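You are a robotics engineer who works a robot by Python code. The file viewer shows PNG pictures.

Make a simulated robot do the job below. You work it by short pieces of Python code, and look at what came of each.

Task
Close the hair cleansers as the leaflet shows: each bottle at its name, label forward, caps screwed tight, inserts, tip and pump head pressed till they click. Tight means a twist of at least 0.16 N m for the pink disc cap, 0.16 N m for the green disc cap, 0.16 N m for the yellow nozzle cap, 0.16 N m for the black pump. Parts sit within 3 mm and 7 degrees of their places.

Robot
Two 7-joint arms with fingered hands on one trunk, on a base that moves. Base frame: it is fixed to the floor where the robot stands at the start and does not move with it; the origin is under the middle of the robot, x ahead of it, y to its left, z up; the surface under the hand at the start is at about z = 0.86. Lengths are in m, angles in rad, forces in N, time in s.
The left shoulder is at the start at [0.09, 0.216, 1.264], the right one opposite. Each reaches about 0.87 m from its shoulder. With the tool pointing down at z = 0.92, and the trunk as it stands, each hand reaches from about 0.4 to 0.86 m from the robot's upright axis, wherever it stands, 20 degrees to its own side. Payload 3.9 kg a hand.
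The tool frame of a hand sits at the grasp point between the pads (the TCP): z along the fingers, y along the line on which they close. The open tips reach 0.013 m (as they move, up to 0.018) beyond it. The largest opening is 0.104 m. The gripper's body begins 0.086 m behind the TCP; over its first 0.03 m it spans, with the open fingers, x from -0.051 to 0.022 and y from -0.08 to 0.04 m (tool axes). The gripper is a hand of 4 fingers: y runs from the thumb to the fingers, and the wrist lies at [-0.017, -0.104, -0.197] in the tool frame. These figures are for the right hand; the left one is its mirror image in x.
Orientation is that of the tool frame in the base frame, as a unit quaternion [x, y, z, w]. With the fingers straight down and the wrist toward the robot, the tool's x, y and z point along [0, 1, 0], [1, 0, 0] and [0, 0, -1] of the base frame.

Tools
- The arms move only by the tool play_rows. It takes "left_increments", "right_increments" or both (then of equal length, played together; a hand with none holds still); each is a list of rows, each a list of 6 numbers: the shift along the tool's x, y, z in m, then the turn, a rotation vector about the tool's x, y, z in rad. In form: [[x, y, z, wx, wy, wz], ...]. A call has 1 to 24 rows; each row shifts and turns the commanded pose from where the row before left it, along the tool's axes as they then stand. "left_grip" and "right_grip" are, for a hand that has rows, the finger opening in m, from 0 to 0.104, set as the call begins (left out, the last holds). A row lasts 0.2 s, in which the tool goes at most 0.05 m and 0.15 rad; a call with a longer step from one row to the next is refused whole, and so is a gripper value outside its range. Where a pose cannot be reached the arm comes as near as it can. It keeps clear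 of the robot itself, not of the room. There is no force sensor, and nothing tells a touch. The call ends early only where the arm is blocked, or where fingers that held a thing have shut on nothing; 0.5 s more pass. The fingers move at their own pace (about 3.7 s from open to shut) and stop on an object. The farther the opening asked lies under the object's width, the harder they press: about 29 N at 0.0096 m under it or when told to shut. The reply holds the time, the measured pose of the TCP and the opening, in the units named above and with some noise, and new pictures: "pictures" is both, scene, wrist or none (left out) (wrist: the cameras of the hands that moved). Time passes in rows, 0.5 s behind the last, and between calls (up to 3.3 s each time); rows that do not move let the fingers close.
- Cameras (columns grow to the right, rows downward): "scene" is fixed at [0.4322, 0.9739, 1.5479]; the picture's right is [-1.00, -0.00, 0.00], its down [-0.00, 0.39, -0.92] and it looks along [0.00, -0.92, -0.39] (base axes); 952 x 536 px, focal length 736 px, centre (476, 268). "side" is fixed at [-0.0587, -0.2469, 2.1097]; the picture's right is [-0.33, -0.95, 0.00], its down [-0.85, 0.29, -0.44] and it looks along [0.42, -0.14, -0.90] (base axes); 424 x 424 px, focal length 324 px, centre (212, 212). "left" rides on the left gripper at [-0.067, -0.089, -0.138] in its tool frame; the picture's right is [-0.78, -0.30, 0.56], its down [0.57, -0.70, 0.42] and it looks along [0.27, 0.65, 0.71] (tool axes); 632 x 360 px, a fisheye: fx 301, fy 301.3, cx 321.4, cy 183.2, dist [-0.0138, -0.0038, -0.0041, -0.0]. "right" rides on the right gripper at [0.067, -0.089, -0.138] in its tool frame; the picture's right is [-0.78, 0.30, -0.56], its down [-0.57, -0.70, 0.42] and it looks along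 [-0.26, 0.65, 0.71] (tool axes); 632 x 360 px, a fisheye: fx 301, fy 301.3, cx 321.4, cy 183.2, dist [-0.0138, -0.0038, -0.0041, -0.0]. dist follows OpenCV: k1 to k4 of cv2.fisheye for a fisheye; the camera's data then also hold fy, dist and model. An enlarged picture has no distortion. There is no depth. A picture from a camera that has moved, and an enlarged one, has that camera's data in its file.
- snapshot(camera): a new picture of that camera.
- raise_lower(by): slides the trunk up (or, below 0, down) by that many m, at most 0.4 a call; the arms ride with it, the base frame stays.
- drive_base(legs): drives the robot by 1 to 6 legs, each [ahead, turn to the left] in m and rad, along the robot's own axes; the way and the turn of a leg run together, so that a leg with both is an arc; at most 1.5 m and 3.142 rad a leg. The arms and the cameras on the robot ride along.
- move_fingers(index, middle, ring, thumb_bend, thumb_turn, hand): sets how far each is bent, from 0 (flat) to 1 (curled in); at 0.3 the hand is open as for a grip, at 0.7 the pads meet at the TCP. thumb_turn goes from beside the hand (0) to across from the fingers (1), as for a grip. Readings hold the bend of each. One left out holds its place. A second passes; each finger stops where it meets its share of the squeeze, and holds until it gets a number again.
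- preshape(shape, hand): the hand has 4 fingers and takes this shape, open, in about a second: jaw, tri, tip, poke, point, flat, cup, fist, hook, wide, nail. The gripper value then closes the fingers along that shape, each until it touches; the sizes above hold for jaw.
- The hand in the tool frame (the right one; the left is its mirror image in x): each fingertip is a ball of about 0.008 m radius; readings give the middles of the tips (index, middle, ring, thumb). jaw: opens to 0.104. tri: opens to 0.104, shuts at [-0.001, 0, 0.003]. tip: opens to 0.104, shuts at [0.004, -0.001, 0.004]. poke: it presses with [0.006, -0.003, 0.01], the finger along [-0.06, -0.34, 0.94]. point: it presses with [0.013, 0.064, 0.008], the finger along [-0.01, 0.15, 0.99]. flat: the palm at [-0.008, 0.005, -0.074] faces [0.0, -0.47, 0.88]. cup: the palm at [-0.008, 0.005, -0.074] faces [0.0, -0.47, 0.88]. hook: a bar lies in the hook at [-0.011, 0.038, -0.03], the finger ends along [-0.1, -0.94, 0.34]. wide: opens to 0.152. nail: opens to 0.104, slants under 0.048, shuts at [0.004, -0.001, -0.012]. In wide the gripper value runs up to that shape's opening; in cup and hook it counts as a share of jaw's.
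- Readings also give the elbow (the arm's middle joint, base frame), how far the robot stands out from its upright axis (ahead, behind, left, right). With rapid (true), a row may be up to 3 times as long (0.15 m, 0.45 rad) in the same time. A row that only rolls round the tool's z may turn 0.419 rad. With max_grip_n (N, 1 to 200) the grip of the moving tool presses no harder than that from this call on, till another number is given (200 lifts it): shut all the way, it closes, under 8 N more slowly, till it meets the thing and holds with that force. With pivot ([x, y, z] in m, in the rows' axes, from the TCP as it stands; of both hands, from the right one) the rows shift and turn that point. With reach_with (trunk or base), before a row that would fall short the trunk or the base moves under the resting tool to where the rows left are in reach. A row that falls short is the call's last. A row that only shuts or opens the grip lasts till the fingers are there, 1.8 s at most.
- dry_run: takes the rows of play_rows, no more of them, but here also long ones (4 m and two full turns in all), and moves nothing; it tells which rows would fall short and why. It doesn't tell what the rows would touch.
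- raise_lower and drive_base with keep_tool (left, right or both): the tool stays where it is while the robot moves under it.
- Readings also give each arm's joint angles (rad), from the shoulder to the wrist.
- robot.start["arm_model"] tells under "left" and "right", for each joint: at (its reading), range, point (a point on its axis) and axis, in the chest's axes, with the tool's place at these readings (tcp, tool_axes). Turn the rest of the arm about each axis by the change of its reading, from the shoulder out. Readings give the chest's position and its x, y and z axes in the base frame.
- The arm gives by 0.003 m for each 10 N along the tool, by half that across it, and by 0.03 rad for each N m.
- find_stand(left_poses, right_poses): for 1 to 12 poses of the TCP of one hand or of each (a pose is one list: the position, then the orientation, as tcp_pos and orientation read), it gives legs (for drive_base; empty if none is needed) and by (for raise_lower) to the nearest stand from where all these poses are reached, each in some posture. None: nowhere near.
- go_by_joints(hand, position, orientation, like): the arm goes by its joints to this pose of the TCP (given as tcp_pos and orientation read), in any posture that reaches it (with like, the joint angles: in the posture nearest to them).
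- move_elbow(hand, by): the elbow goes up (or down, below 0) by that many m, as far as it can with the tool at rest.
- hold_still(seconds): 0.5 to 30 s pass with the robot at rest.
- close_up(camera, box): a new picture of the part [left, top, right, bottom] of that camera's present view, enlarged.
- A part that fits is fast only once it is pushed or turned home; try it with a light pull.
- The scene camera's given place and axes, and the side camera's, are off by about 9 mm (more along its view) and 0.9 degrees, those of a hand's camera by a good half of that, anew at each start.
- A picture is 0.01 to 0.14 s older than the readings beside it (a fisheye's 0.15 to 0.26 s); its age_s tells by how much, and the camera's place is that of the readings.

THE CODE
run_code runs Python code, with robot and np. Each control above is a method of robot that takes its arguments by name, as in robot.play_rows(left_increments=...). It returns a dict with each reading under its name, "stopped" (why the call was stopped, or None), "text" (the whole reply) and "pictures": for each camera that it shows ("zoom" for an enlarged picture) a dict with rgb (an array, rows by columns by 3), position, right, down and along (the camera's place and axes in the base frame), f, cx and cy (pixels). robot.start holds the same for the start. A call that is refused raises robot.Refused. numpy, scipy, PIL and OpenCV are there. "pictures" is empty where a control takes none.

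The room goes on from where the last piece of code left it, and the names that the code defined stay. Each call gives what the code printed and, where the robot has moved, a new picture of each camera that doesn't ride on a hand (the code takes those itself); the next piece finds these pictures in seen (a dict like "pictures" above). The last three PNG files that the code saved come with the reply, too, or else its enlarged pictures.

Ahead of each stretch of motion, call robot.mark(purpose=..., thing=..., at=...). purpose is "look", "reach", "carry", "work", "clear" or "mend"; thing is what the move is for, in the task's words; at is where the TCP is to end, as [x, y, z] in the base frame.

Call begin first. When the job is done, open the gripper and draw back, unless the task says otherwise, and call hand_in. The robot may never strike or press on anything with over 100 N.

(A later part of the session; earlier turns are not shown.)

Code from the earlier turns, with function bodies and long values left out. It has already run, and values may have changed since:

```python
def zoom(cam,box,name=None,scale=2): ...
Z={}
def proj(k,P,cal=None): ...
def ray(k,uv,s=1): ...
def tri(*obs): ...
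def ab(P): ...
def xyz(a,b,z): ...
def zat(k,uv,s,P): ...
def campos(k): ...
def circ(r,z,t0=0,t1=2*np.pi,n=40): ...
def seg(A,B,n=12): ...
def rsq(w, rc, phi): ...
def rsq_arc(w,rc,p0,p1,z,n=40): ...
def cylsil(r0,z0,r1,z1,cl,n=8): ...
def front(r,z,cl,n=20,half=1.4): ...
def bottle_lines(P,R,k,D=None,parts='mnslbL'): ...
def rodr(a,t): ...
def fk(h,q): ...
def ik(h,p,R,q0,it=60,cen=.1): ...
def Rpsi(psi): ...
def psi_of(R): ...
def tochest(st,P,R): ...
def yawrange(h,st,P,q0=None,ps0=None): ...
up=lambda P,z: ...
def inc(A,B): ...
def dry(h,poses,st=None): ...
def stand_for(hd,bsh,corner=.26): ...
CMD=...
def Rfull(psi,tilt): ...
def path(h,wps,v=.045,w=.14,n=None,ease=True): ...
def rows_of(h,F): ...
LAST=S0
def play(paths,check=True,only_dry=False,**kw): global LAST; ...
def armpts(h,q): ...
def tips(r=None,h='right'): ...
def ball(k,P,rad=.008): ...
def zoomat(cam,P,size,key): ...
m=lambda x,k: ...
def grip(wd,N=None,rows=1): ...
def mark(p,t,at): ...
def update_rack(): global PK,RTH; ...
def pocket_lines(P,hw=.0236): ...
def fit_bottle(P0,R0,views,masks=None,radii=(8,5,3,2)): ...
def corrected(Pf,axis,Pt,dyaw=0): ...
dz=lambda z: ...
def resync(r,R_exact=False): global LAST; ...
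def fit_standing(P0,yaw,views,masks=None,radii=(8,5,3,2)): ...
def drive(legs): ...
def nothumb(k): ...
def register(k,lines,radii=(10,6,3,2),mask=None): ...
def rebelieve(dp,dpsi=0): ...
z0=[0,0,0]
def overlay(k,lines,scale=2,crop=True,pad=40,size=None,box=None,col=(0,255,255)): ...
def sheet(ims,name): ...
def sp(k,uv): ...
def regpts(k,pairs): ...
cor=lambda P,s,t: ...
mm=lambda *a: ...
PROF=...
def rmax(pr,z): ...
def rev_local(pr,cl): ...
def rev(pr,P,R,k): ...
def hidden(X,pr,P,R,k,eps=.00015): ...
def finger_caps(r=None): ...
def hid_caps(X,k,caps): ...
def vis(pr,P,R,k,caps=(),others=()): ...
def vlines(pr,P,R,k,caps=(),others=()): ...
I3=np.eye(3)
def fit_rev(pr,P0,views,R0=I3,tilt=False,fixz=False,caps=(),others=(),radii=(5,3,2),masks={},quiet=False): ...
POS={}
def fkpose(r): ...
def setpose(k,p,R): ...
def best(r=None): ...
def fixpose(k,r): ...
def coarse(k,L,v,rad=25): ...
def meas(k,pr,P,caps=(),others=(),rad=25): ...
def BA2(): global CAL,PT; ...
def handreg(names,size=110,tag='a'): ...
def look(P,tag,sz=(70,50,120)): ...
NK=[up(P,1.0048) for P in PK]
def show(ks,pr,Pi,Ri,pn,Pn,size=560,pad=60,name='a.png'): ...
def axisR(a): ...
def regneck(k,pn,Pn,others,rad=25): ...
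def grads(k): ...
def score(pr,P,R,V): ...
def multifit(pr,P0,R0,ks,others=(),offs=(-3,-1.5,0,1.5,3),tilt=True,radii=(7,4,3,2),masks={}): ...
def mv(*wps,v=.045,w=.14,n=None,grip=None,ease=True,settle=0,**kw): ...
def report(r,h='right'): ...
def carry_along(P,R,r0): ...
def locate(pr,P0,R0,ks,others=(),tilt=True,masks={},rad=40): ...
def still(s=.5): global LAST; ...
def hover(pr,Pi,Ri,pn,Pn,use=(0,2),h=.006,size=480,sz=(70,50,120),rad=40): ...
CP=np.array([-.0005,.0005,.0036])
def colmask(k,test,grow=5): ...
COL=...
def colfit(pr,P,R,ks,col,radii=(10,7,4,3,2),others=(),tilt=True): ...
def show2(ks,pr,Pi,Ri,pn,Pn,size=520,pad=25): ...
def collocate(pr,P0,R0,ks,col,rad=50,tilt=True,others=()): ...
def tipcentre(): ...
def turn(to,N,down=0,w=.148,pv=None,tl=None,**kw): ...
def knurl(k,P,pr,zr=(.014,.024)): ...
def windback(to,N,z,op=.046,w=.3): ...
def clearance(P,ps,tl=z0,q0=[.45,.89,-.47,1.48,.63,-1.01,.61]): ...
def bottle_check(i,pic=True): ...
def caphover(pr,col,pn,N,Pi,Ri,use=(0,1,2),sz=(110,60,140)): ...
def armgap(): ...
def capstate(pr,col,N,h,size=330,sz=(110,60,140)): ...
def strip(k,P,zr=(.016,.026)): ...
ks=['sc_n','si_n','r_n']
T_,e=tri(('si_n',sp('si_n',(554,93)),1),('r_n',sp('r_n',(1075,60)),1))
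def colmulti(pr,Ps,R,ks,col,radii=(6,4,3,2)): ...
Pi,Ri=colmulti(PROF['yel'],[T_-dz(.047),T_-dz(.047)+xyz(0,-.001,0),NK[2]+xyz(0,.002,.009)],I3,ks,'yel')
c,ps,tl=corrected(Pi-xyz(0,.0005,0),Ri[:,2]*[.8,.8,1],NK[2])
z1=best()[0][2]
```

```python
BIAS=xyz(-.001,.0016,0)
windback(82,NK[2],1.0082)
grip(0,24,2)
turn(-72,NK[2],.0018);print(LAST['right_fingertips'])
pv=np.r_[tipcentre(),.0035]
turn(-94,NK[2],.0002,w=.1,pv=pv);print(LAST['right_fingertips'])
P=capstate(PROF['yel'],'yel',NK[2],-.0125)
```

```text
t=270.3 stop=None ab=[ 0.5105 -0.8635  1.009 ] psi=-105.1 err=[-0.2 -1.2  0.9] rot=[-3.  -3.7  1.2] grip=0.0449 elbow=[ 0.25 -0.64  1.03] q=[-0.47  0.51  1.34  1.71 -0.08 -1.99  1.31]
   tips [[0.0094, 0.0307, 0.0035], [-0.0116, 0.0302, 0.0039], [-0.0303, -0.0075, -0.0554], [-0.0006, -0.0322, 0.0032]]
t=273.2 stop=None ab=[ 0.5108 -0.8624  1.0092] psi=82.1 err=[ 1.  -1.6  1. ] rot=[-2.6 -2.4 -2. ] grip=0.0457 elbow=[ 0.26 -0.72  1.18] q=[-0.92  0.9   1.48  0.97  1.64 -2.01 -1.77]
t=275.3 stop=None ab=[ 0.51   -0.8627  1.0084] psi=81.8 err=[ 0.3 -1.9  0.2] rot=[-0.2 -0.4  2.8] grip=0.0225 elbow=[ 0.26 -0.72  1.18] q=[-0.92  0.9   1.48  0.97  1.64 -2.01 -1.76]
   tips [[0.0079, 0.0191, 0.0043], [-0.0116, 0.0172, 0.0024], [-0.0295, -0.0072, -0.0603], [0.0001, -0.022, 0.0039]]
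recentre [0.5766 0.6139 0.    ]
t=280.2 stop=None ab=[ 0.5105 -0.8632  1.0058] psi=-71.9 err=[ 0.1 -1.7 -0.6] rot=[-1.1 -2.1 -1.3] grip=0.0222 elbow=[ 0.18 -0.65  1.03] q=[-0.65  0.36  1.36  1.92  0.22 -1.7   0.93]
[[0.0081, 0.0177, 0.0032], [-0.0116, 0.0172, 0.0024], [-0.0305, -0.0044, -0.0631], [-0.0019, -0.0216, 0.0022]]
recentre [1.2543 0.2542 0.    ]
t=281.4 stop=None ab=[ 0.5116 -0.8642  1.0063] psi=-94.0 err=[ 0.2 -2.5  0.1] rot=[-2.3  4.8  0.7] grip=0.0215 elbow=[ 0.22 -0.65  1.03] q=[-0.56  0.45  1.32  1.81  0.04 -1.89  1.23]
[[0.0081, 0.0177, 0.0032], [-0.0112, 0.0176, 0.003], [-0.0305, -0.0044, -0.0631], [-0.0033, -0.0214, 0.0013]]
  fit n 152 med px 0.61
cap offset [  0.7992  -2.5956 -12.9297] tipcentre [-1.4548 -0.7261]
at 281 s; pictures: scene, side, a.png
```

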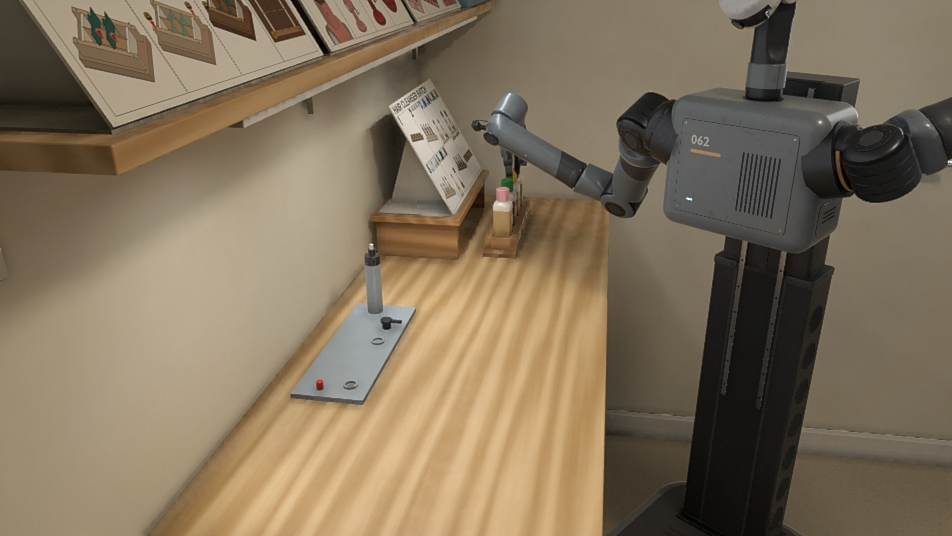

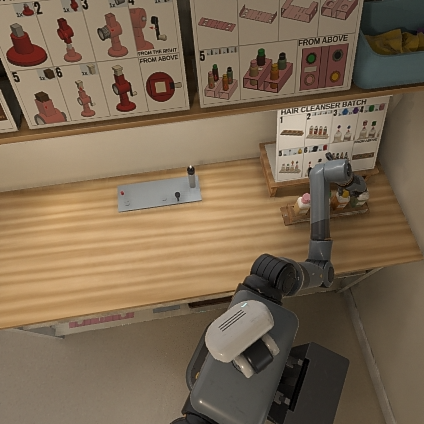

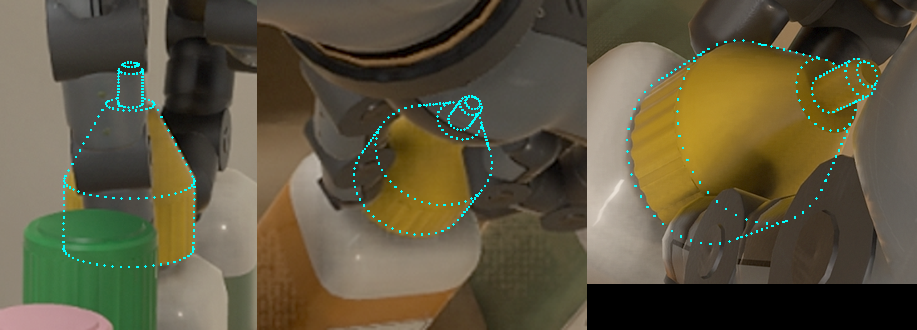

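```python
rebelieve(xyz(0,-.0018,0));BIAS=xyz(-.0007,.0018,0)
turn(-105,NK[2],0,w=.1,pv=np.array([-.001,-.0007,.0035]));print(LAST['right_fingertips'])
```

```text
recentre [-0.5759  1.7536  0.    ]
t=282.2 stop=None ab=[ 0.5116 -0.8633  1.0068] psi=-104.3 err=[ 0.9 -1.4  0.6] rot=[ -4.9   4.5 -12.4] grip=0.0215 elbow=[ 0.24 -0.65  1.04] q=[-0.52  0.5   1.31  1.74 -0.02 -1.98  1.35]
[[0.0084, 0.0169, 0.0027], [-0.0113, 0.0193, 0.0031], [-0.0305, -0.0044, -0.0631], [-0.0055, -0.0212, 0.002]]
at 282 s; pictures: scene, side
```

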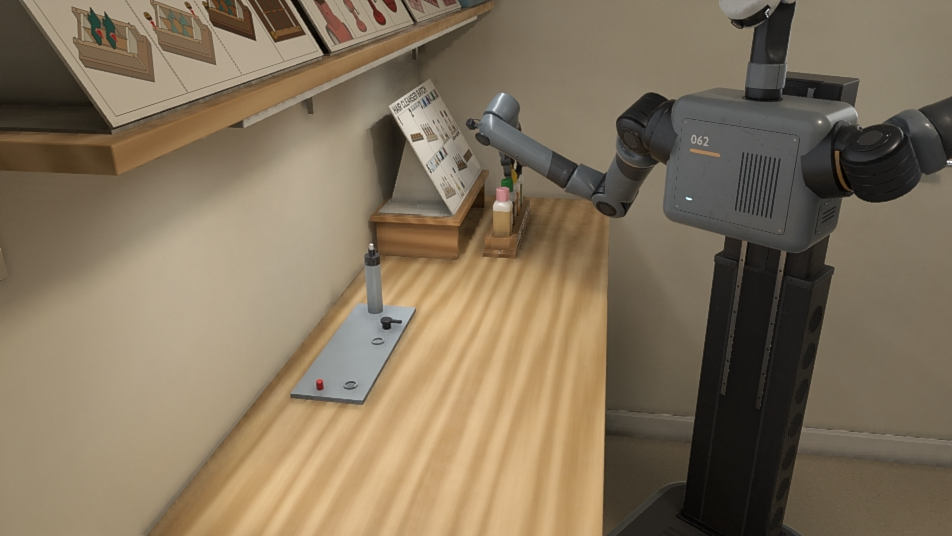

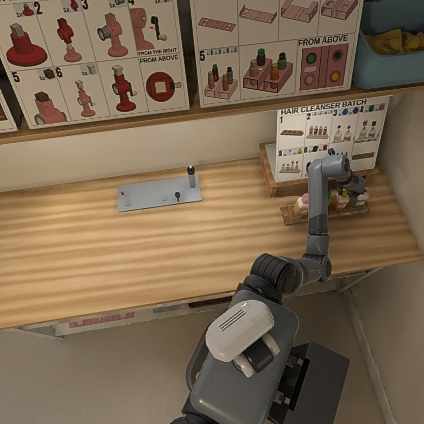

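```python
mark('clear','yellow nozzle cap',CMD['right'][0]+dz(.05))
grip(.05)
def az_line(k,uv,s):
    c,d=ray(k,uv,s);c=ab(c);d=ab(d);return c[[0,2]],d[[0,2]]
def at_a(k,uv,s,a): c,d=az_line(k,uv,s);return c+d*(a-c[0])/d[0]
c,d=az_line('sc_shelf',(152,432),1.5);top=c+d*(1.441-c[1])/d[1];print('shelf top front',top,'bottom',at_a('sc_shelf',(168,521),1.5,top[0]))
c1,d1=az_line('sc_shelf',(549,379),1.5);Z['si_lamp']=zoom('side',[274,99,336,161]);c2,d2=az_line('si_lamp',(400,148),2.4)
t=np.linalg.solve(np.c_[d1,-d2],c2-c1);print('lamp front bottom',c1+d1*t[0])
print('wrist top',ab(zat('sc_0',(473,53),1,xyz(.52,-.458,0))),'tcp 1.134; ',ab(zat('sc_0',(486,52),1,xyz(.5,-.47,0))),'tcp (.613,1.137)')
```

```text
t=284.2 stop=None ab=[ 0.5115 -0.8625  1.0066] psi=-105.2 err=[ 0.8 -0.6  0.4] rot=[-3.8  3.8  3.3] grip=0.0497 elbow=[ 0.24 -0.64  1.04] q=[-0.51  0.51  1.31  1.73 -0.03 -1.99  1.36]
   tips [[0.0103, 0.0332, 0.0038], [-0.0112, 0.0332, 0.0034], [-0.0304, -0.007, -0.0532], [-0.0001, -0.0346, 0.0029]]
shelf top front [0.6   1.441] bottom [0.6    1.4201]
lamp front bottom [0.598  1.4128]
wrist top [ 0.5382 -0.4547  1.3768] tcp 1.134;  [ 0.5138 -0.4678  1.3775] tcp (.613,1.137)
at 284 s; pictures: scene, side, 654_zoom.png
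```

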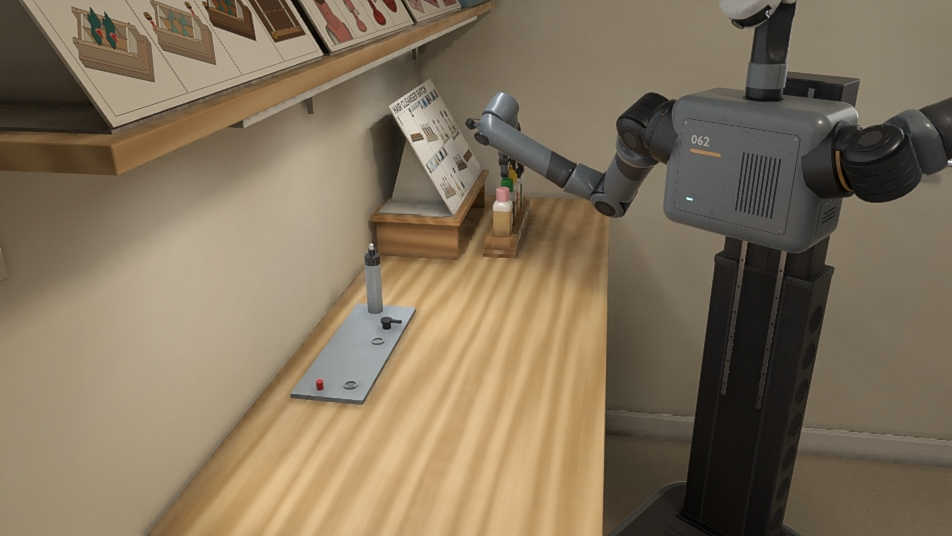

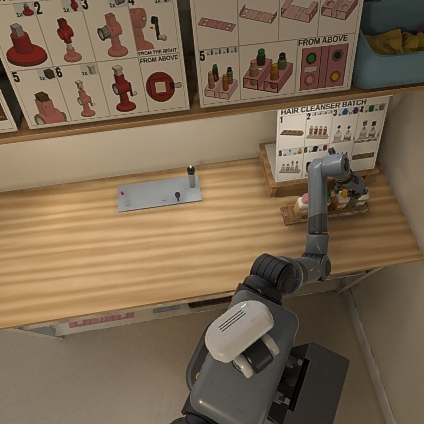

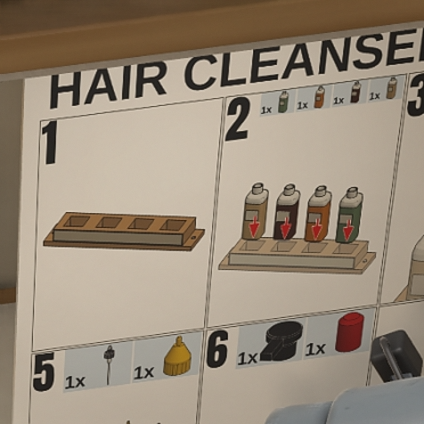

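```python
p=CMD['right'][0];GI=POS['stem']+dz(.0105)-Rpsi(5)@CP
mark('reach','black pump',GI)
mv((up(p,1.066),-85,z0),(xyz(.55,-.72,1.09),-48,z0),(xyz(.63,-.46,1.09),-12),(GI+dz(.085)+xyz(-.006,-.012,0),4),(GI+dz(.03),5),v=.046,w=.148);still()
pt,ims=handreg(['stem','head','ring2']);print('true-cmd',ab(pt-CMD['right'][0])*1000)
R=best()[1];T=np.array(LAST['right_fingertips'])@R.T+pt;zoomat('scene',pt-dz(.012),110,'sc_h12')
sheet(ims[:1]+[overlay('sc_h12',[ball('sc_h12',t) for t in T[[0,1,3]]]+vlines(PROF['pump'],POS['stem'],I3,'sc_h12'),size=400,pad=20)]+bottle_check(2)[1:],'a.png')
```

```text
t=288.6 stop=None ab=[ 0.7229 -0.2808  1.0231] psi=4.6 err=[ 3.8 -0.5  0.4] rot=[ 1.3 -3.5  6.2] grip=0.0502 elbow=[ 0.41 -0.54  1.07] q=[ 0.06  0.91  0.23  1.86  0.44 -1.59  0.88]
t=289.1 stop=None ab=[ 0.7231 -0.2818  1.0227] psi=4.6 err=[ 4.  -1.5  0. ] rot=[ 1.4 -2.6  6.5] grip=0.0502 elbow=[ 0.4  -0.54  1.07] q=[ 0.05  0.91  0.23  1.86  0.44 -1.58  0.88]
shift [ 0.5945  1.4764 -1.1105] res [np.float64(0.43), np.float64(0.61), np.float64(0.51)]
true-cmd [ 4.5584 -0.0721 -1.1036]
  fit n 129 med px 0.29
[ 0.5086 -0.8599  1.0046] 177.39568546647757
at 289 s; pictures: scene, side, a.png
```

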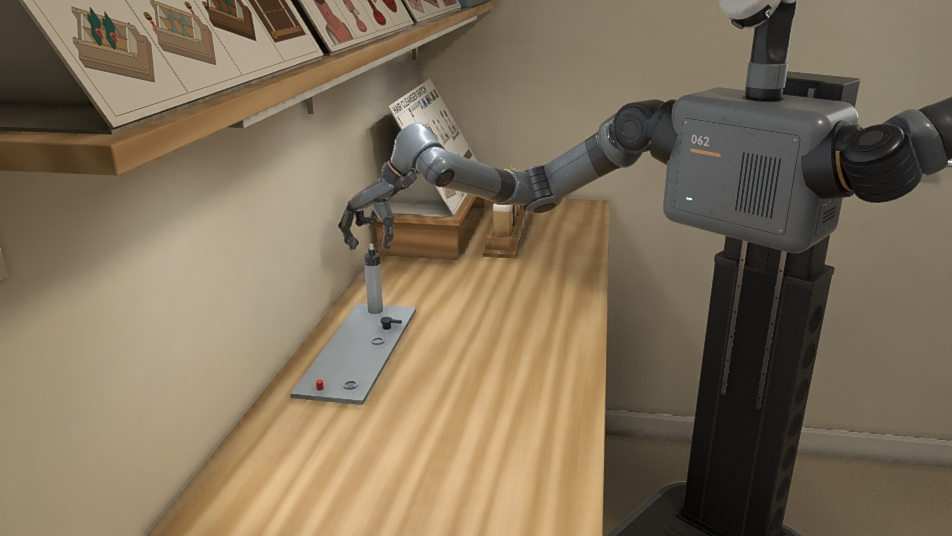

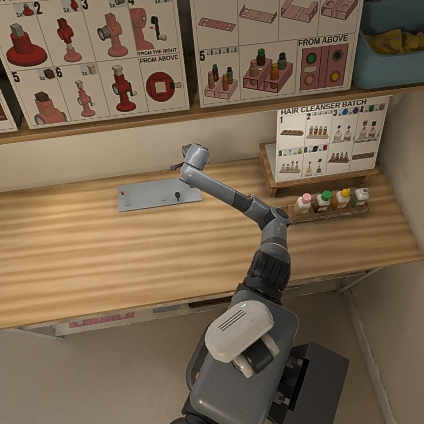

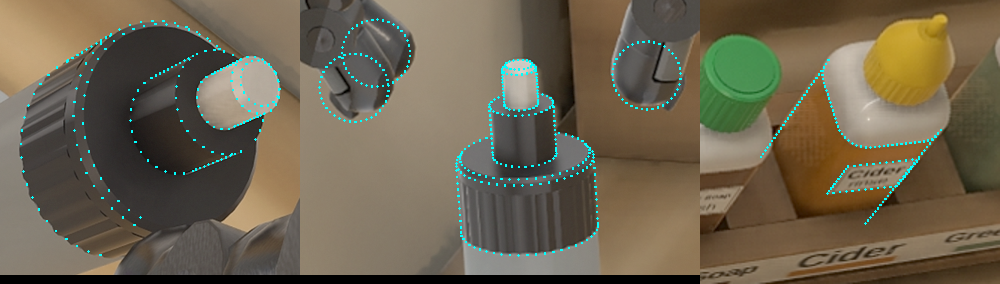

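```python
rebelieve(xyz(.004,-.0007,0),-.3)
G=GI+xyz(-.0003,-.0003,0)
mv((G+dz(.018),5,z0),(G,5,z0),v=.01)
r=grip(0,14,2);r0=LAST;assert .018<r['right_grip_width']<.035
mark('carry','black pump',NK[3]+dz(.008))
mv((G+dz(.02),5),v=.008,ease=False)
mv((G+dz(.118),5),v=.02);still()
zoomat('scene',POS['stem']+dz(.07),220,'sc_p');zoomat('side',POS['stem']+dz(.07),70,'si_p');zoomat('right',POS['stem']+dz(.08),200,'r_p')
Pi,Ri=carry_along(POS['stem'],I3,r0)
sheet([overlay(k,vlines(PROF['pump'],Pi,Ri,k)+[seg(Pi,Pi-dz(.11),12)],size=640,pad=40) for k in('sc_p','si_p','r_p')],'a.png')
```

```text
t=290.4 stop=None ab=[ 0.7182 -0.2805  0.9918] psi=5.1 err=[-0.6  0.1 -0.9] rot=[ 0.3 -2.5 -2. ] grip=0.0502 elbow=[ 0.4  -0.55  1.06] q=[ 0.    0.89  0.2   1.86  0.41 -1.52  0.9 ]
t=292.5 stop=None ab=[ 0.7181 -0.2802  0.9917] psi=5.1 err=[-0.8  0.3 -0.9] rot=[ 1.9 -1.4 -2.3] grip=0.0242 elbow=[ 0.4  -0.55  1.06] q=[ 0.    0.89  0.2   1.86  0.41 -1.52  0.9 ]
   tips [[0.0085, 0.0199, 0.0032], [-0.0107, 0.0181, 0.0037], [-0.0303, -0.0073, -0.0614], [0.0005, -0.0201, 0.0031]]
t=293.5 stop=None ab=[ 0.7181 -0.2805  1.013 ] psi=5.1 err=[-0.8  0.1  0.3] rot=[-0.2 -0.2 -2.5] grip=0.0242 elbow=[ 0.4  -0.55  1.07] q=[ 0.03  0.9   0.22  1.87  0.43 -1.56  0.89]
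t=295.2 stop=None ab=[ 0.7185 -0.2799  1.1104] psi=5.2 err=[-0.4  0.7 -0.2] rot=[ 1.8 -1.4 -2.7] grip=0.0242 elbow=[ 0.43 -0.52  1.1 ] q=[ 0.18  1.01  0.29  1.88  0.55 -1.77  0.84]
t=295.7 stop=None ab=[ 0.7181 -0.2802  1.1102] psi=5.1 err=[-0.8  0.4 -0.5] rot=[ 1.8 -0.9 -2.5] grip=0.0242 elbow=[ 0.43 -0.53  1.11] q=[ 0.18  1.01  0.3   1.89  0.55 -1.77  0.84]
at 296 s; pictures: scene, side, a.png
```

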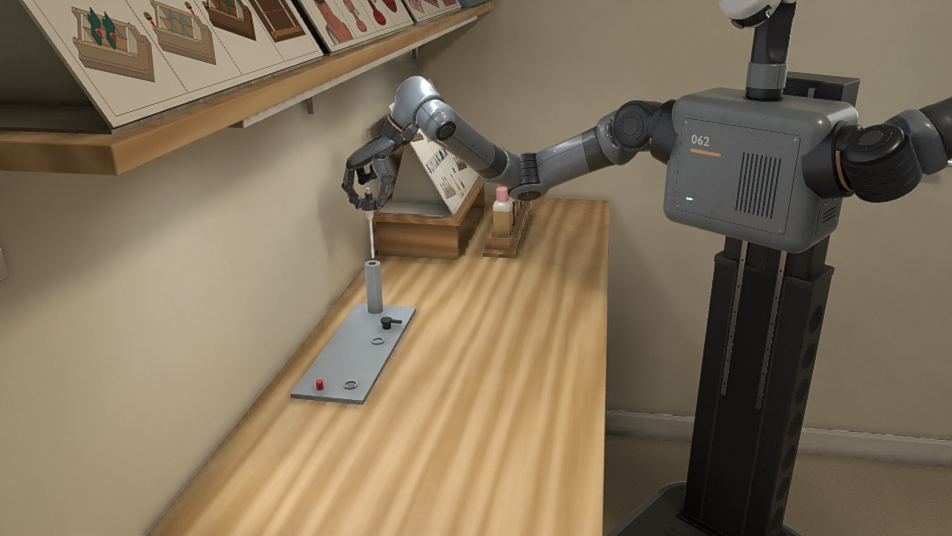

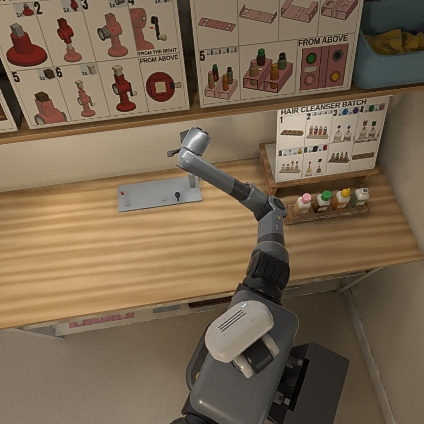

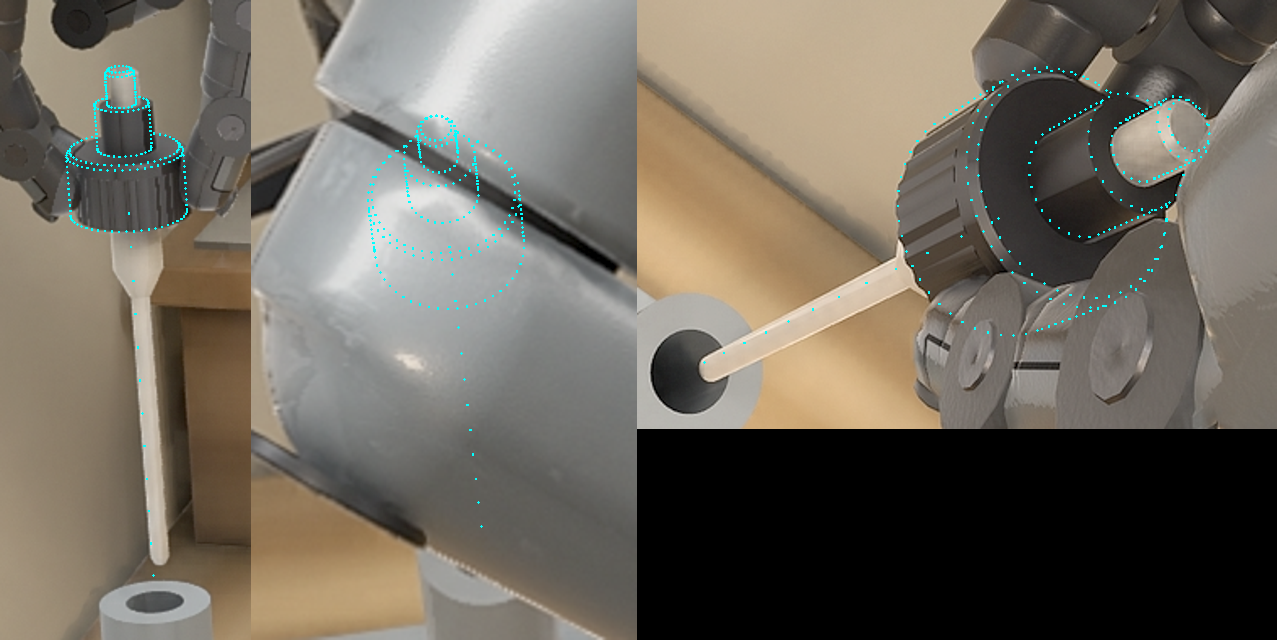

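```python
Tt,e=tri(('sc_p',sp('sc_p',(160,557)),1),('r_p',sp('r_p',(712,369)),1));Ts,e2=tri(('sc_p',sp('sc_p',(119,71)),1),('r_p',sp('r_p',(1190,126)),1))
axp=(Ts-Tt)/np.linalg.norm(Ts-Tt);LT=np.linalg.norm(Ts-Tt)-.042;print(ab(Tt-best()[0])*1000,e,e2,np.degrees(ab(axp)),LT)
BIAS=xyz(-.001,.0025,0);r0=LAST
c,ps,tl=corrected(Tt,axp,NK[3]-BIAS,15);print(ab(c),tl)
print(dry('right',[(xyz(.63,-.45,1.13),Rpsi(8)),(xyz(.56,-.75,1.15),Rpsi(12)),(c+dz(.014),Rfull(20,tl))]+[(up(c,1.012),Rfull(p_,tl)) for p_ in(30,40,45,50,0,-50,-90,-110,-130,-150)])[:200])
mv((xyz(.665,-.36,1.125),7),(xyz(.60,-.55,1.145),10),(xyz(.555,-.80,1.155),15,tl),(xyz(.53,-.925,1.152),19,tl),(c+dz(.012),20,tl),v=.04);still()
(Tt,_),(Ts,_)=carry_along(Tt,I3,r0),carry_along(Ts,I3,r0)
ks=look(NK[3]+dz(.015),'n',(110,60,110));Z['r_n']['position']=Z['r_n']['position']+BIAS
sheet([overlay(k,vlines(PROF['neck'],NK[3],I3,k)+[seg(Tt+BIAS,Tt+BIAS+dz(.02),5)],size=500,pad=40) for k in ks],'a.png')
```

```text
[  -0.5987   -1.0283 -117.4224] [0.0001 0.0001] [0.0001 0.0001] [ 1.0041  0.0555 57.287 ] 0.10379798811084912
[ 0.5081 -0.9413  1.1225] [-0.0175 -0.0006 -0.    ]
every row is in reach
t=299.9 stop=None ab=[ 0.5088 -0.9414  1.1347] psi=20.0 err=[ 0.7 -0.1  0.2] rot=[-2.6  1.5 -0.2] grip=0.0251 elbow=[ 0.23 -0.73  1.19] q=[-0.98  0.83  1.9   1.15  1.37 -1.77 -0.84]
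t=300.4 stop=None ab=[ 0.5089 -0.9416  1.135 ] psi=20.0 err=[ 0.8 -0.3  0.5] rot=[ 4.3 -3.3  0.3] grip=0.0251 elbow=[ 0.23 -0.74  1.19] q=[-0.99  0.83  1.9   1.15  1.36 -1.77 -0.84]
at 300 s; pictures: scene, side, a.png
```

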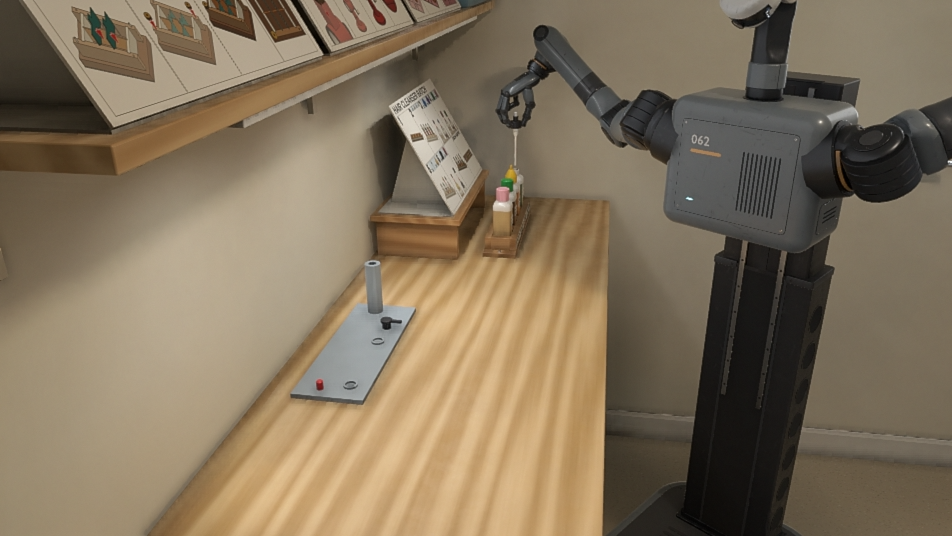

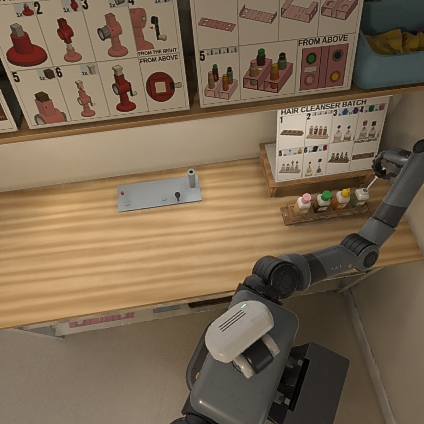

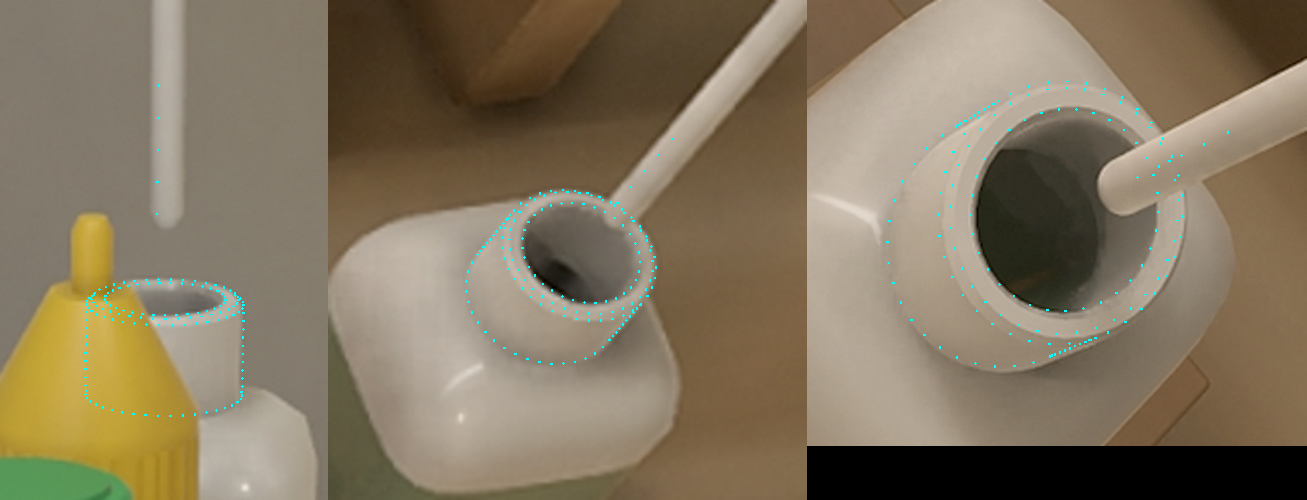

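```python
P,e=tri(('sc_n',sp('sc_n',(167,214)),1),('si_n',sp('si_n',(615,212)),1),('r_n',sp('r_n',(1124,186)),1));print(ab(P-NK[3])*1000,e*1000)
pv=np.r_[tipcentre(),.0035];p,R=CMD['right'];cc=p+R@pv+xyz(.0003,-.0007,0);zc=c[2]-LT+.013
F=[np.r_[up(cc-Rfull(s,tl)@pv,z_),s,tl] for s,z_ in zip(np.linspace(20,50,9),np.r_[p[2]-.008,np.linspace(p[2]-.02,zc+.005,7),zc])]
play({'right':np.array(F)});still()
p,R=best();Pi=p+BIAS+R@np.r_[tipcentre(),.0136];print('pred',ab(Pi-NK[3])*1000)
ks=look(NK[3]+dz(.02),'n',(110,60,150));Z['r_n']['position']=Z['r_n']['position']+BIAS
regneck('r_n',PROF['neck'],NK[3],[(PROF['pump'],Pi,I3)],rad=15)
Pi,Ri=locate(PROF['pump'],Pi,I3,ks,rad=15)
print('offset',ab(Pi-NK[3])*1000,'tilt',np.degrees(ab(Ri[:,2]))[:2]);show2(ks,PROF['pump'],Pi,Ri,PROF['neck'],NK[3],size=440)
```

```text
[ 0.0077 -0.213  13.1328] [0.1505 0.3615 0.2745]
t=302.6 stop=None ab=[ 0.5085 -0.9416  1.0323] psi=49.8 err=[-0.2  0.3  0.6] rot=[0.9 1.6 4.1] grip=0.0246 elbow=[ 0.29 -0.72  1.23] q=[-0.98  1.12  1.72  0.44  1.45 -1.83 -1.64]
t=303.1 stop=None ab=[ 0.5081 -0.9416  1.0321] psi=49.7 err=[-0.6  0.2  0.4] rot=[1.9 4.2 5.1] grip=0.0246 elbow=[ 0.3  -0.72  1.23] q=[-0.98  1.11  1.72  0.45  1.45 -1.84 -1.63]
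pred [-0.5737  0.7954 13.8845]
cam shift [-1.1395  0.1485  0.    ]
coarse [-0.336  -1.049   0.1006] [0.4648 0.6171 0.2677]
scores [2266, 2249, 2066]
offset [-0.8451  0.2786 14.0543] tilt [-0.1935 -0.7617]
at 303 s; pictures: scene, side, a.png
```

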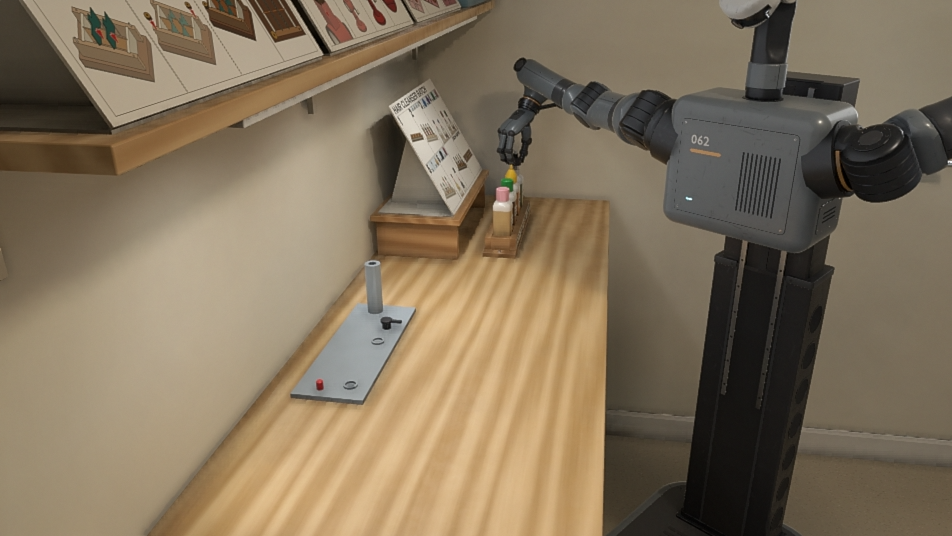

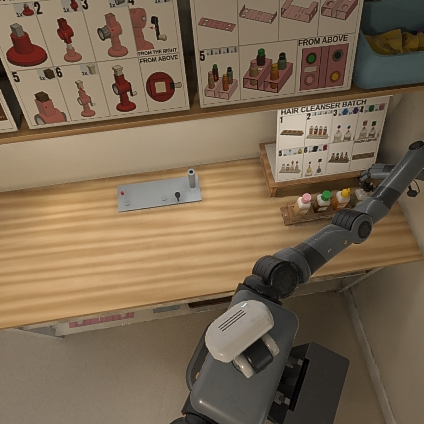

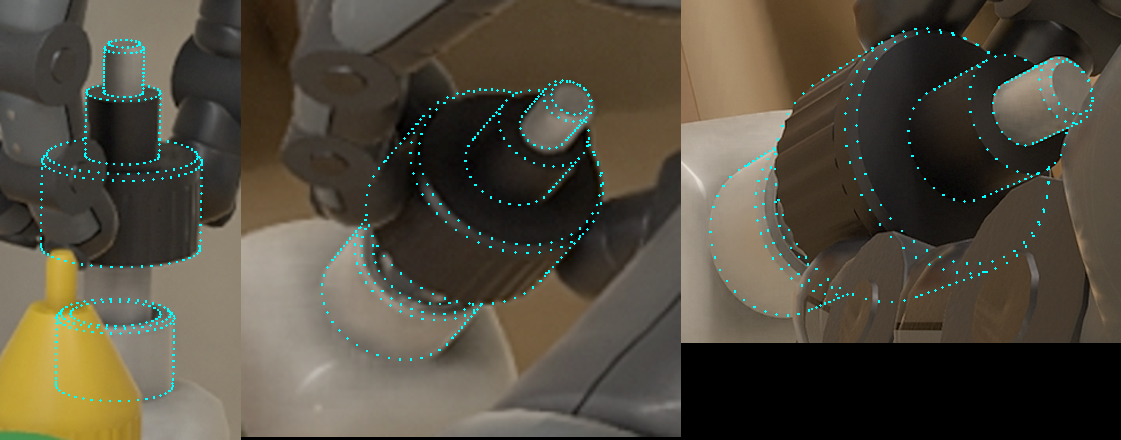

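```python
BIAS=xyz(-.0012,.0021,0)
c,ps,tl=corrected(Pi,Ri[:,2]*[.5,.5,1],NK[3])
r=play({'right':np.array([np.r_[c+dz(h),ps,tl] for h in(.009,.004,0,-.004,-.007,-.0098)])})
e=best()[0][2]-CMD['right'][0][2];assert .001<e<.005
mark('work','black pump',CMD['right'][0])
turn(-125,NK[3],.0003);print(LAST['right_fingertips']);armgap()
```

```text
t=304.5 stop=None ab=[ 0.5094 -0.9425  1.0105] psi=50.1 err=[-0.2 -0.5  2.6] rot=[ 2.5 -2.6 -2.5] grip=0.0246 elbow=[ 0.3  -0.72  1.23] q=[-1.    1.12  1.57  0.4   1.59 -1.77 -1.68]
recentre [-0.6084  0.214   0.    ]
t=309.1 stop=None ab=[ 0.5096 -0.9416  1.0086] psi=-124.9 err=[ 0.5 -1.   1. ] rot=[ 1.3  2.8 -1.1] grip=0.0241 elbow=[ 0.29 -0.66  1.08] q=[-0.48  0.74  1.42  1.26 -0.11 -1.96  1.51]
[[0.0085, 0.0199, 0.0032], [-0.0109, 0.0183, 0.004], [-0.0301, -0.0041, -0.0645], [-0.0001, -0.0205, 0.003]]
forearm axis to cap tops [np.float64(0.121), np.float64(0.115), np.float64(0.149), np.float64(0.203)] w2 [ 0.5871 -0.807   1.1661]
at 309 s; pictures: scene, side
```

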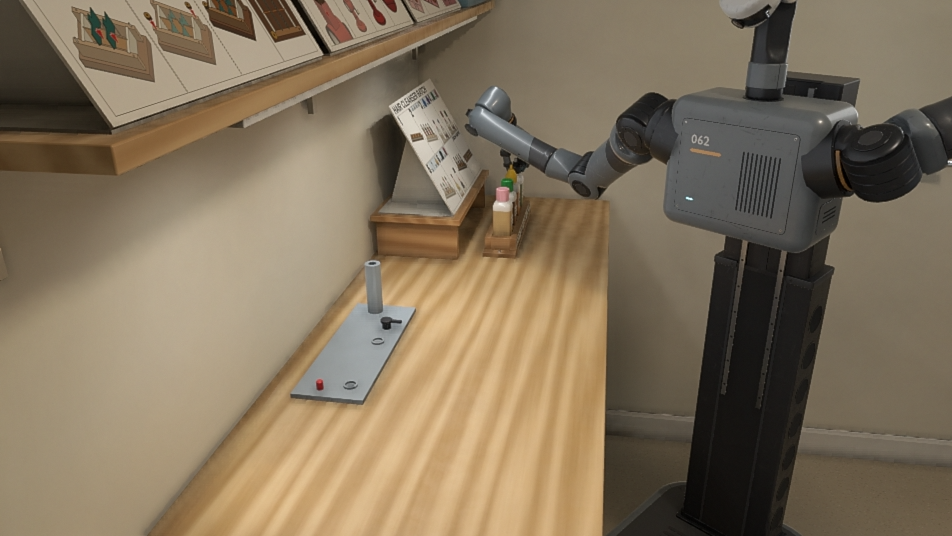

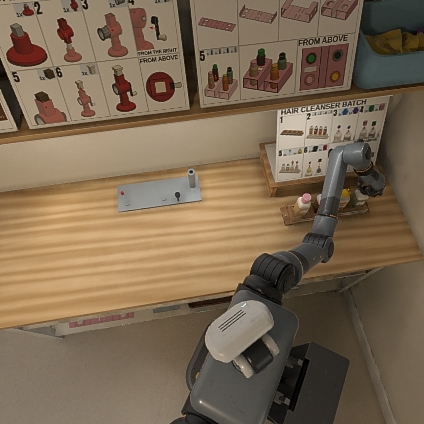

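```python
turn(-145,NK[3],.0002);armgap()
windback(45,NK[3],1.0095)
grip(0,16,2)
turn(-145,NK[3],.0024);still();print(LAST['right_fingertips']);armgap()
def pumpstate(h):
    ks=look(NK[3]+dz(.012),'n',(110,60,150));Z['r_n']['position']=Z['r_n']['position']+BIAS
    p,R=best();P0=up(p+BIAS+R@np.r_[tipcentre(),0],NK[3][2]+h)
    P,R_=locate(PROF['pump'],P0,I3,ks,rad=14,tilt=False,others=[(PROF['yel'],NK[2]-dz(.0127),I3)]);print('offset',ab(P-NK[3])*1000)
    sheet([overlay(k,vlines(PROF['pump'],P,I3,k),size=330,pad=40) for k in ks],'a.png')
pumpstate(-.0108)
```

```text
recentre [0. 0. 0.]
t=310.0 stop=None ab=[ 0.5101 -0.9419  1.0082] psi=-145.1 err=[ 0.7 -1.2  0.9] rot=[3.  0.1 1.4] grip=0.024 elbow=[ 0.35 -0.64  1.1 ] q=[-0.29  0.92  1.56  0.94 -0.38 -2.01  1.68]
forearm axis to cap tops [np.float64(0.113), np.float64(0.116), np.float64(0.151), np.float64(0.202)] w2 [ 0.623  -0.8344  1.1661]
t=311.4 stop=None ab=[ 0.5097 -0.9411  1.0068] psi=-145.0 err=[ 0.3 -0.5 -0.6] rot=[ 2.8 -0.7  0.3] grip=0.0458 elbow=[ 0.35 -0.64  1.1 ] q=[-0.29  0.91  1.55  0.94 -0.38 -2.01  1.68]
   tips [[0.0105, 0.0312, 0.005], [-0.0105, 0.0313, 0.0049], [-0.0295, -0.0069, -0.0549], [0.0003, -0.0311, 0.0028]]
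t=314.2 stop=None ab=[ 0.5089 -0.9419  1.0092] psi=45.5 err=[ 0.2 -1.1 -0.3] rot=[-4.2  2.  -8.1] grip=0.0459 elbow=[ 0.27 -0.72  1.19] q=[-0.9   0.98  1.73  0.66  1.38 -1.8  -1.51]
t=316.2 stop=None ab=[ 0.5091 -0.9419  1.0093] psi=45.3 err=[ 0.3 -1.1 -0.2] rot=[-1.6  2.8 -4.4] grip=0.0235 elbow=[ 0.27 -0.72  1.19] q=[-0.9   0.98  1.73  0.66  1.38 -1.8  -1.5 ]
   tips [[0.0079, 0.0197, 0.0032], [-0.0115, 0.0192, 0.0035], [-0.03, -0.0073, -0.0599], [0.0002, -0.0203, 0.0031]]
recentre [-1.0966  0.0596  0.    ]
t=321.2 stop=None ab=[ 0.5106 -0.9433  1.0066] psi=-144.9 err=[ 0.1 -1.5 -0.5] rot=[ 1.6  3.9 -1.6] grip=0.0224 elbow=[ 0.35 -0.63  1.1 ] q=[-0.28  0.92  1.57  0.94 -0.39 -2.    1.67]
t=321.7 stop=None ab=[ 0.5108 -0.9434  1.0067] psi=-144.7 err=[ 0.4 -1.5 -0.4] rot=[ 0.9  4.2 -4.5] grip=0.0224 elbow=[ 0.35 -0.63  1.1 ] q=[-0.28  0.92  1.57  0.94 -0.39 -2.    1.67]
[[0.0079, 0.0197, 0.0032], [-0.0115, 0.0192, 0.0035], [-0.0301, -0.005, -0.0646], [0.0002, -0.0203, 0.0031]]
forearm axis to cap tops [np.float64(0.112), np.float64(0.116), np.float64(0.151), np.float64(0.201)] w2 [ 0.6223 -0.8354  1.1663]
coarse [1.7979 1.0127 0.2267] [1.3087 1.6862 0.7855]
scores [1343, 1332, 1173]
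offset [  1.3742  -1.1766 -11.33  ]
at 322 s; pictures: scene, side, a.png
```

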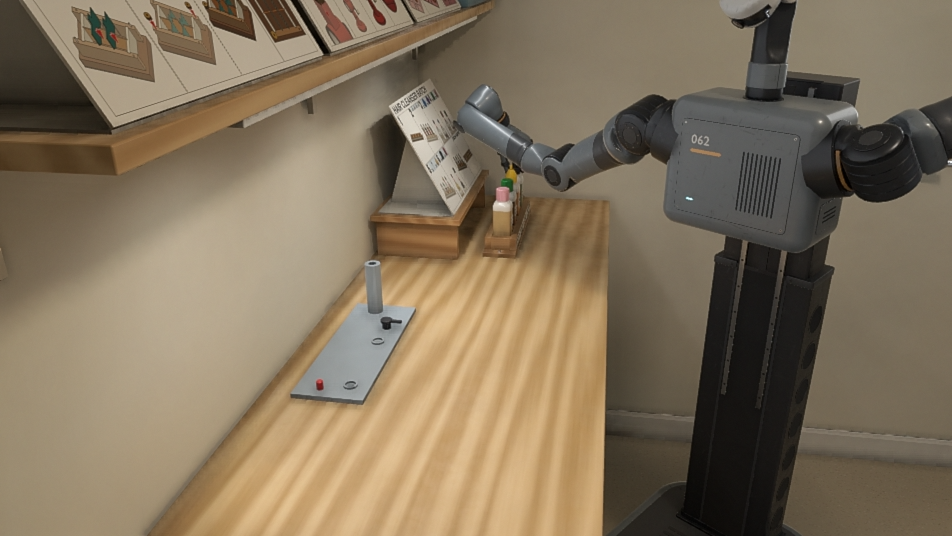

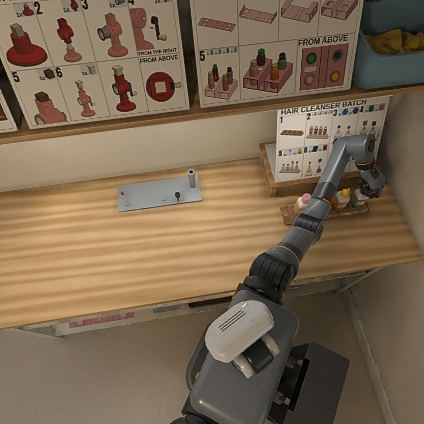

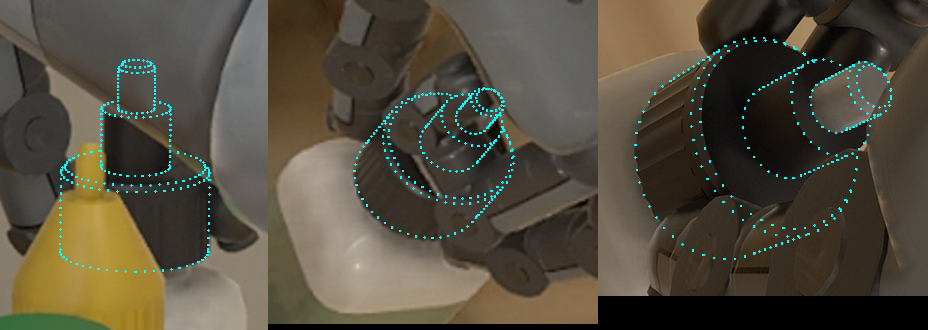

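```python
mark('work','black pump',up(NK[3],1.007))
windback(45,NK[3],1.0072)
grip(0,24,2)
print(tipcentre())
pv=np.r_[tipcentre(),.0035]
r=turn(-95,NK[3],.0017,pv=pv)
print(r['right_fingertips'])
```

```text
t=323.1 stop=None ab=[ 0.5105 -0.943   1.0063] psi=-144.8 err=[ 0.1 -1.1 -0.8] rot=[ 0.9  2.  -3.2] grip=0.0458 elbow=[ 0.35 -0.63  1.1 ] q=[-0.28  0.92  1.57  0.94 -0.39 -2.    1.67]
   tips [[0.0102, 0.0306, 0.0038], [-0.0106, 0.0316, 0.0046], [-0.0295, -0.0064, -0.0545], [0.0002, -0.0321, 0.004]]
t=326.0 stop=None ab=[ 0.5095 -0.9414  1.0067] psi=45.4 err=[ 0.8 -0.6 -0.5] rot=[-4.4 -3.1 -7.6] grip=0.046 elbow=[ 0.27 -0.73  1.19] q=[-0.9   0.96  1.72  0.67  1.4  -1.79 -1.5 ]
t=328.1 stop=None ab=[ 0.5089 -0.9418  1.0067] psi=45.0 err=[ 0.2 -1.  -0.5] rot=[-1.4 -1.6  0.6] grip=0.0217 elbow=[ 0.27 -0.72  1.19] q=[-0.9   0.96  1.72  0.68  1.4  -1.79 -1.49]
   tips [[0.0077, 0.0178, 0.0043], [-0.011, 0.0203, 0.003], [-0.0301, -0.0057, -0.0623], [-0.0009, -0.0208, 0.0034]]
[-0.0042  0.0002]
recentre [-2.7286  2.4641  0.    ]
t=332.4 stop=None ab=[ 0.5129 -0.9427  1.0052] psi=-94.6 err=[-0.4 -1.4 -0.3] rot=[-3.5 -1.3 -7.8] grip=0.0211 elbow=[ 0.27 -0.64  1.04] q=[-0.42  0.58  1.54  1.48 -0.13 -1.72  0.98]
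[[0.0077, 0.0178, 0.0043], [-0.011, 0.0195, 0.0029], [-0.0297, -0.0049, -0.0639], [-0.0001, -0.0195, 0.0024]]
at 332 s; pictures: scene, side
```

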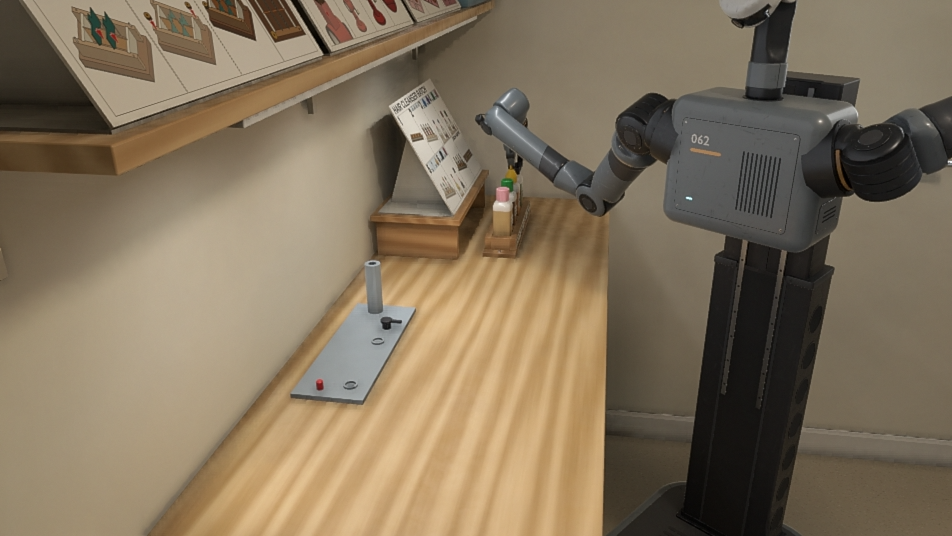

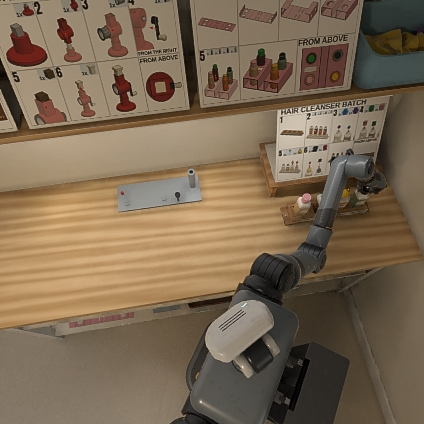

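```python
print(tipcentre())
pumpstate(-.0127)
ims=bottle_check(3)
sheet(ims,'b.png')
```

```text
[-0.0033  0.0006]
coarse [2.0239 1.5828 0.5139] [0.4193 0.9217 0.7658]
scores [1169, 1168, 1139]
offset [  2.8213  -0.7564 -12.2018]
  fit n 142 med px 0.26
[ 0.5097 -0.9397  1.0046] 177.82003825411175
at 332 s; pictures: a.png, b.png
```

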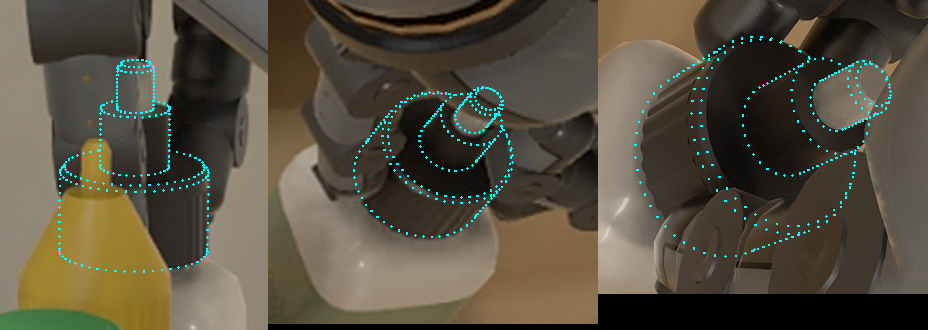

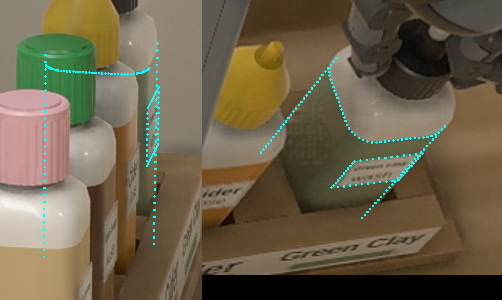

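```python
rebelieve(xyz(.0018,-.0008,0))
pv=np.r_[-.0036,.0004,.0035]
r=turn(-120,NK[3],.0003,w=.1,pv=pv)
print(r['right_fingertips'])
pumpstate(-.0127)
sheet(bottle_check(3),'b.png')
```

```text
recentre [-2.3511  1.062   0.    ]
t=333.8 stop=None ab=[ 0.5119 -0.9438  1.0053] psi=-119.3 err=[-0.5 -1.1  0.1] rot=[  3.2   1.  -11.8] grip=0.0219 elbow=[ 0.31 -0.63  1.06] q=[-0.35  0.72  1.53  1.26 -0.29 -1.87  1.31]
[[0.0086, 0.0165, 0.0038], [-0.011, 0.0195, 0.0029], [-0.0297, -0.0049, -0.0639], [-0.0021, -0.0197, 0.0027]]
coarse [ 1.1664 -0.2412 -0.151 ] [0.486  0.4821 0.4746]
scores [1322, 1300, 1284]
offset [  0.2954  -1.4042 -12.6621]
  fit n 126 med px 0.26
[ 0.5085 -0.9395  1.0046] 176.83282527513833
at 334 s; pictures: scene, side, a.png, b.png
```

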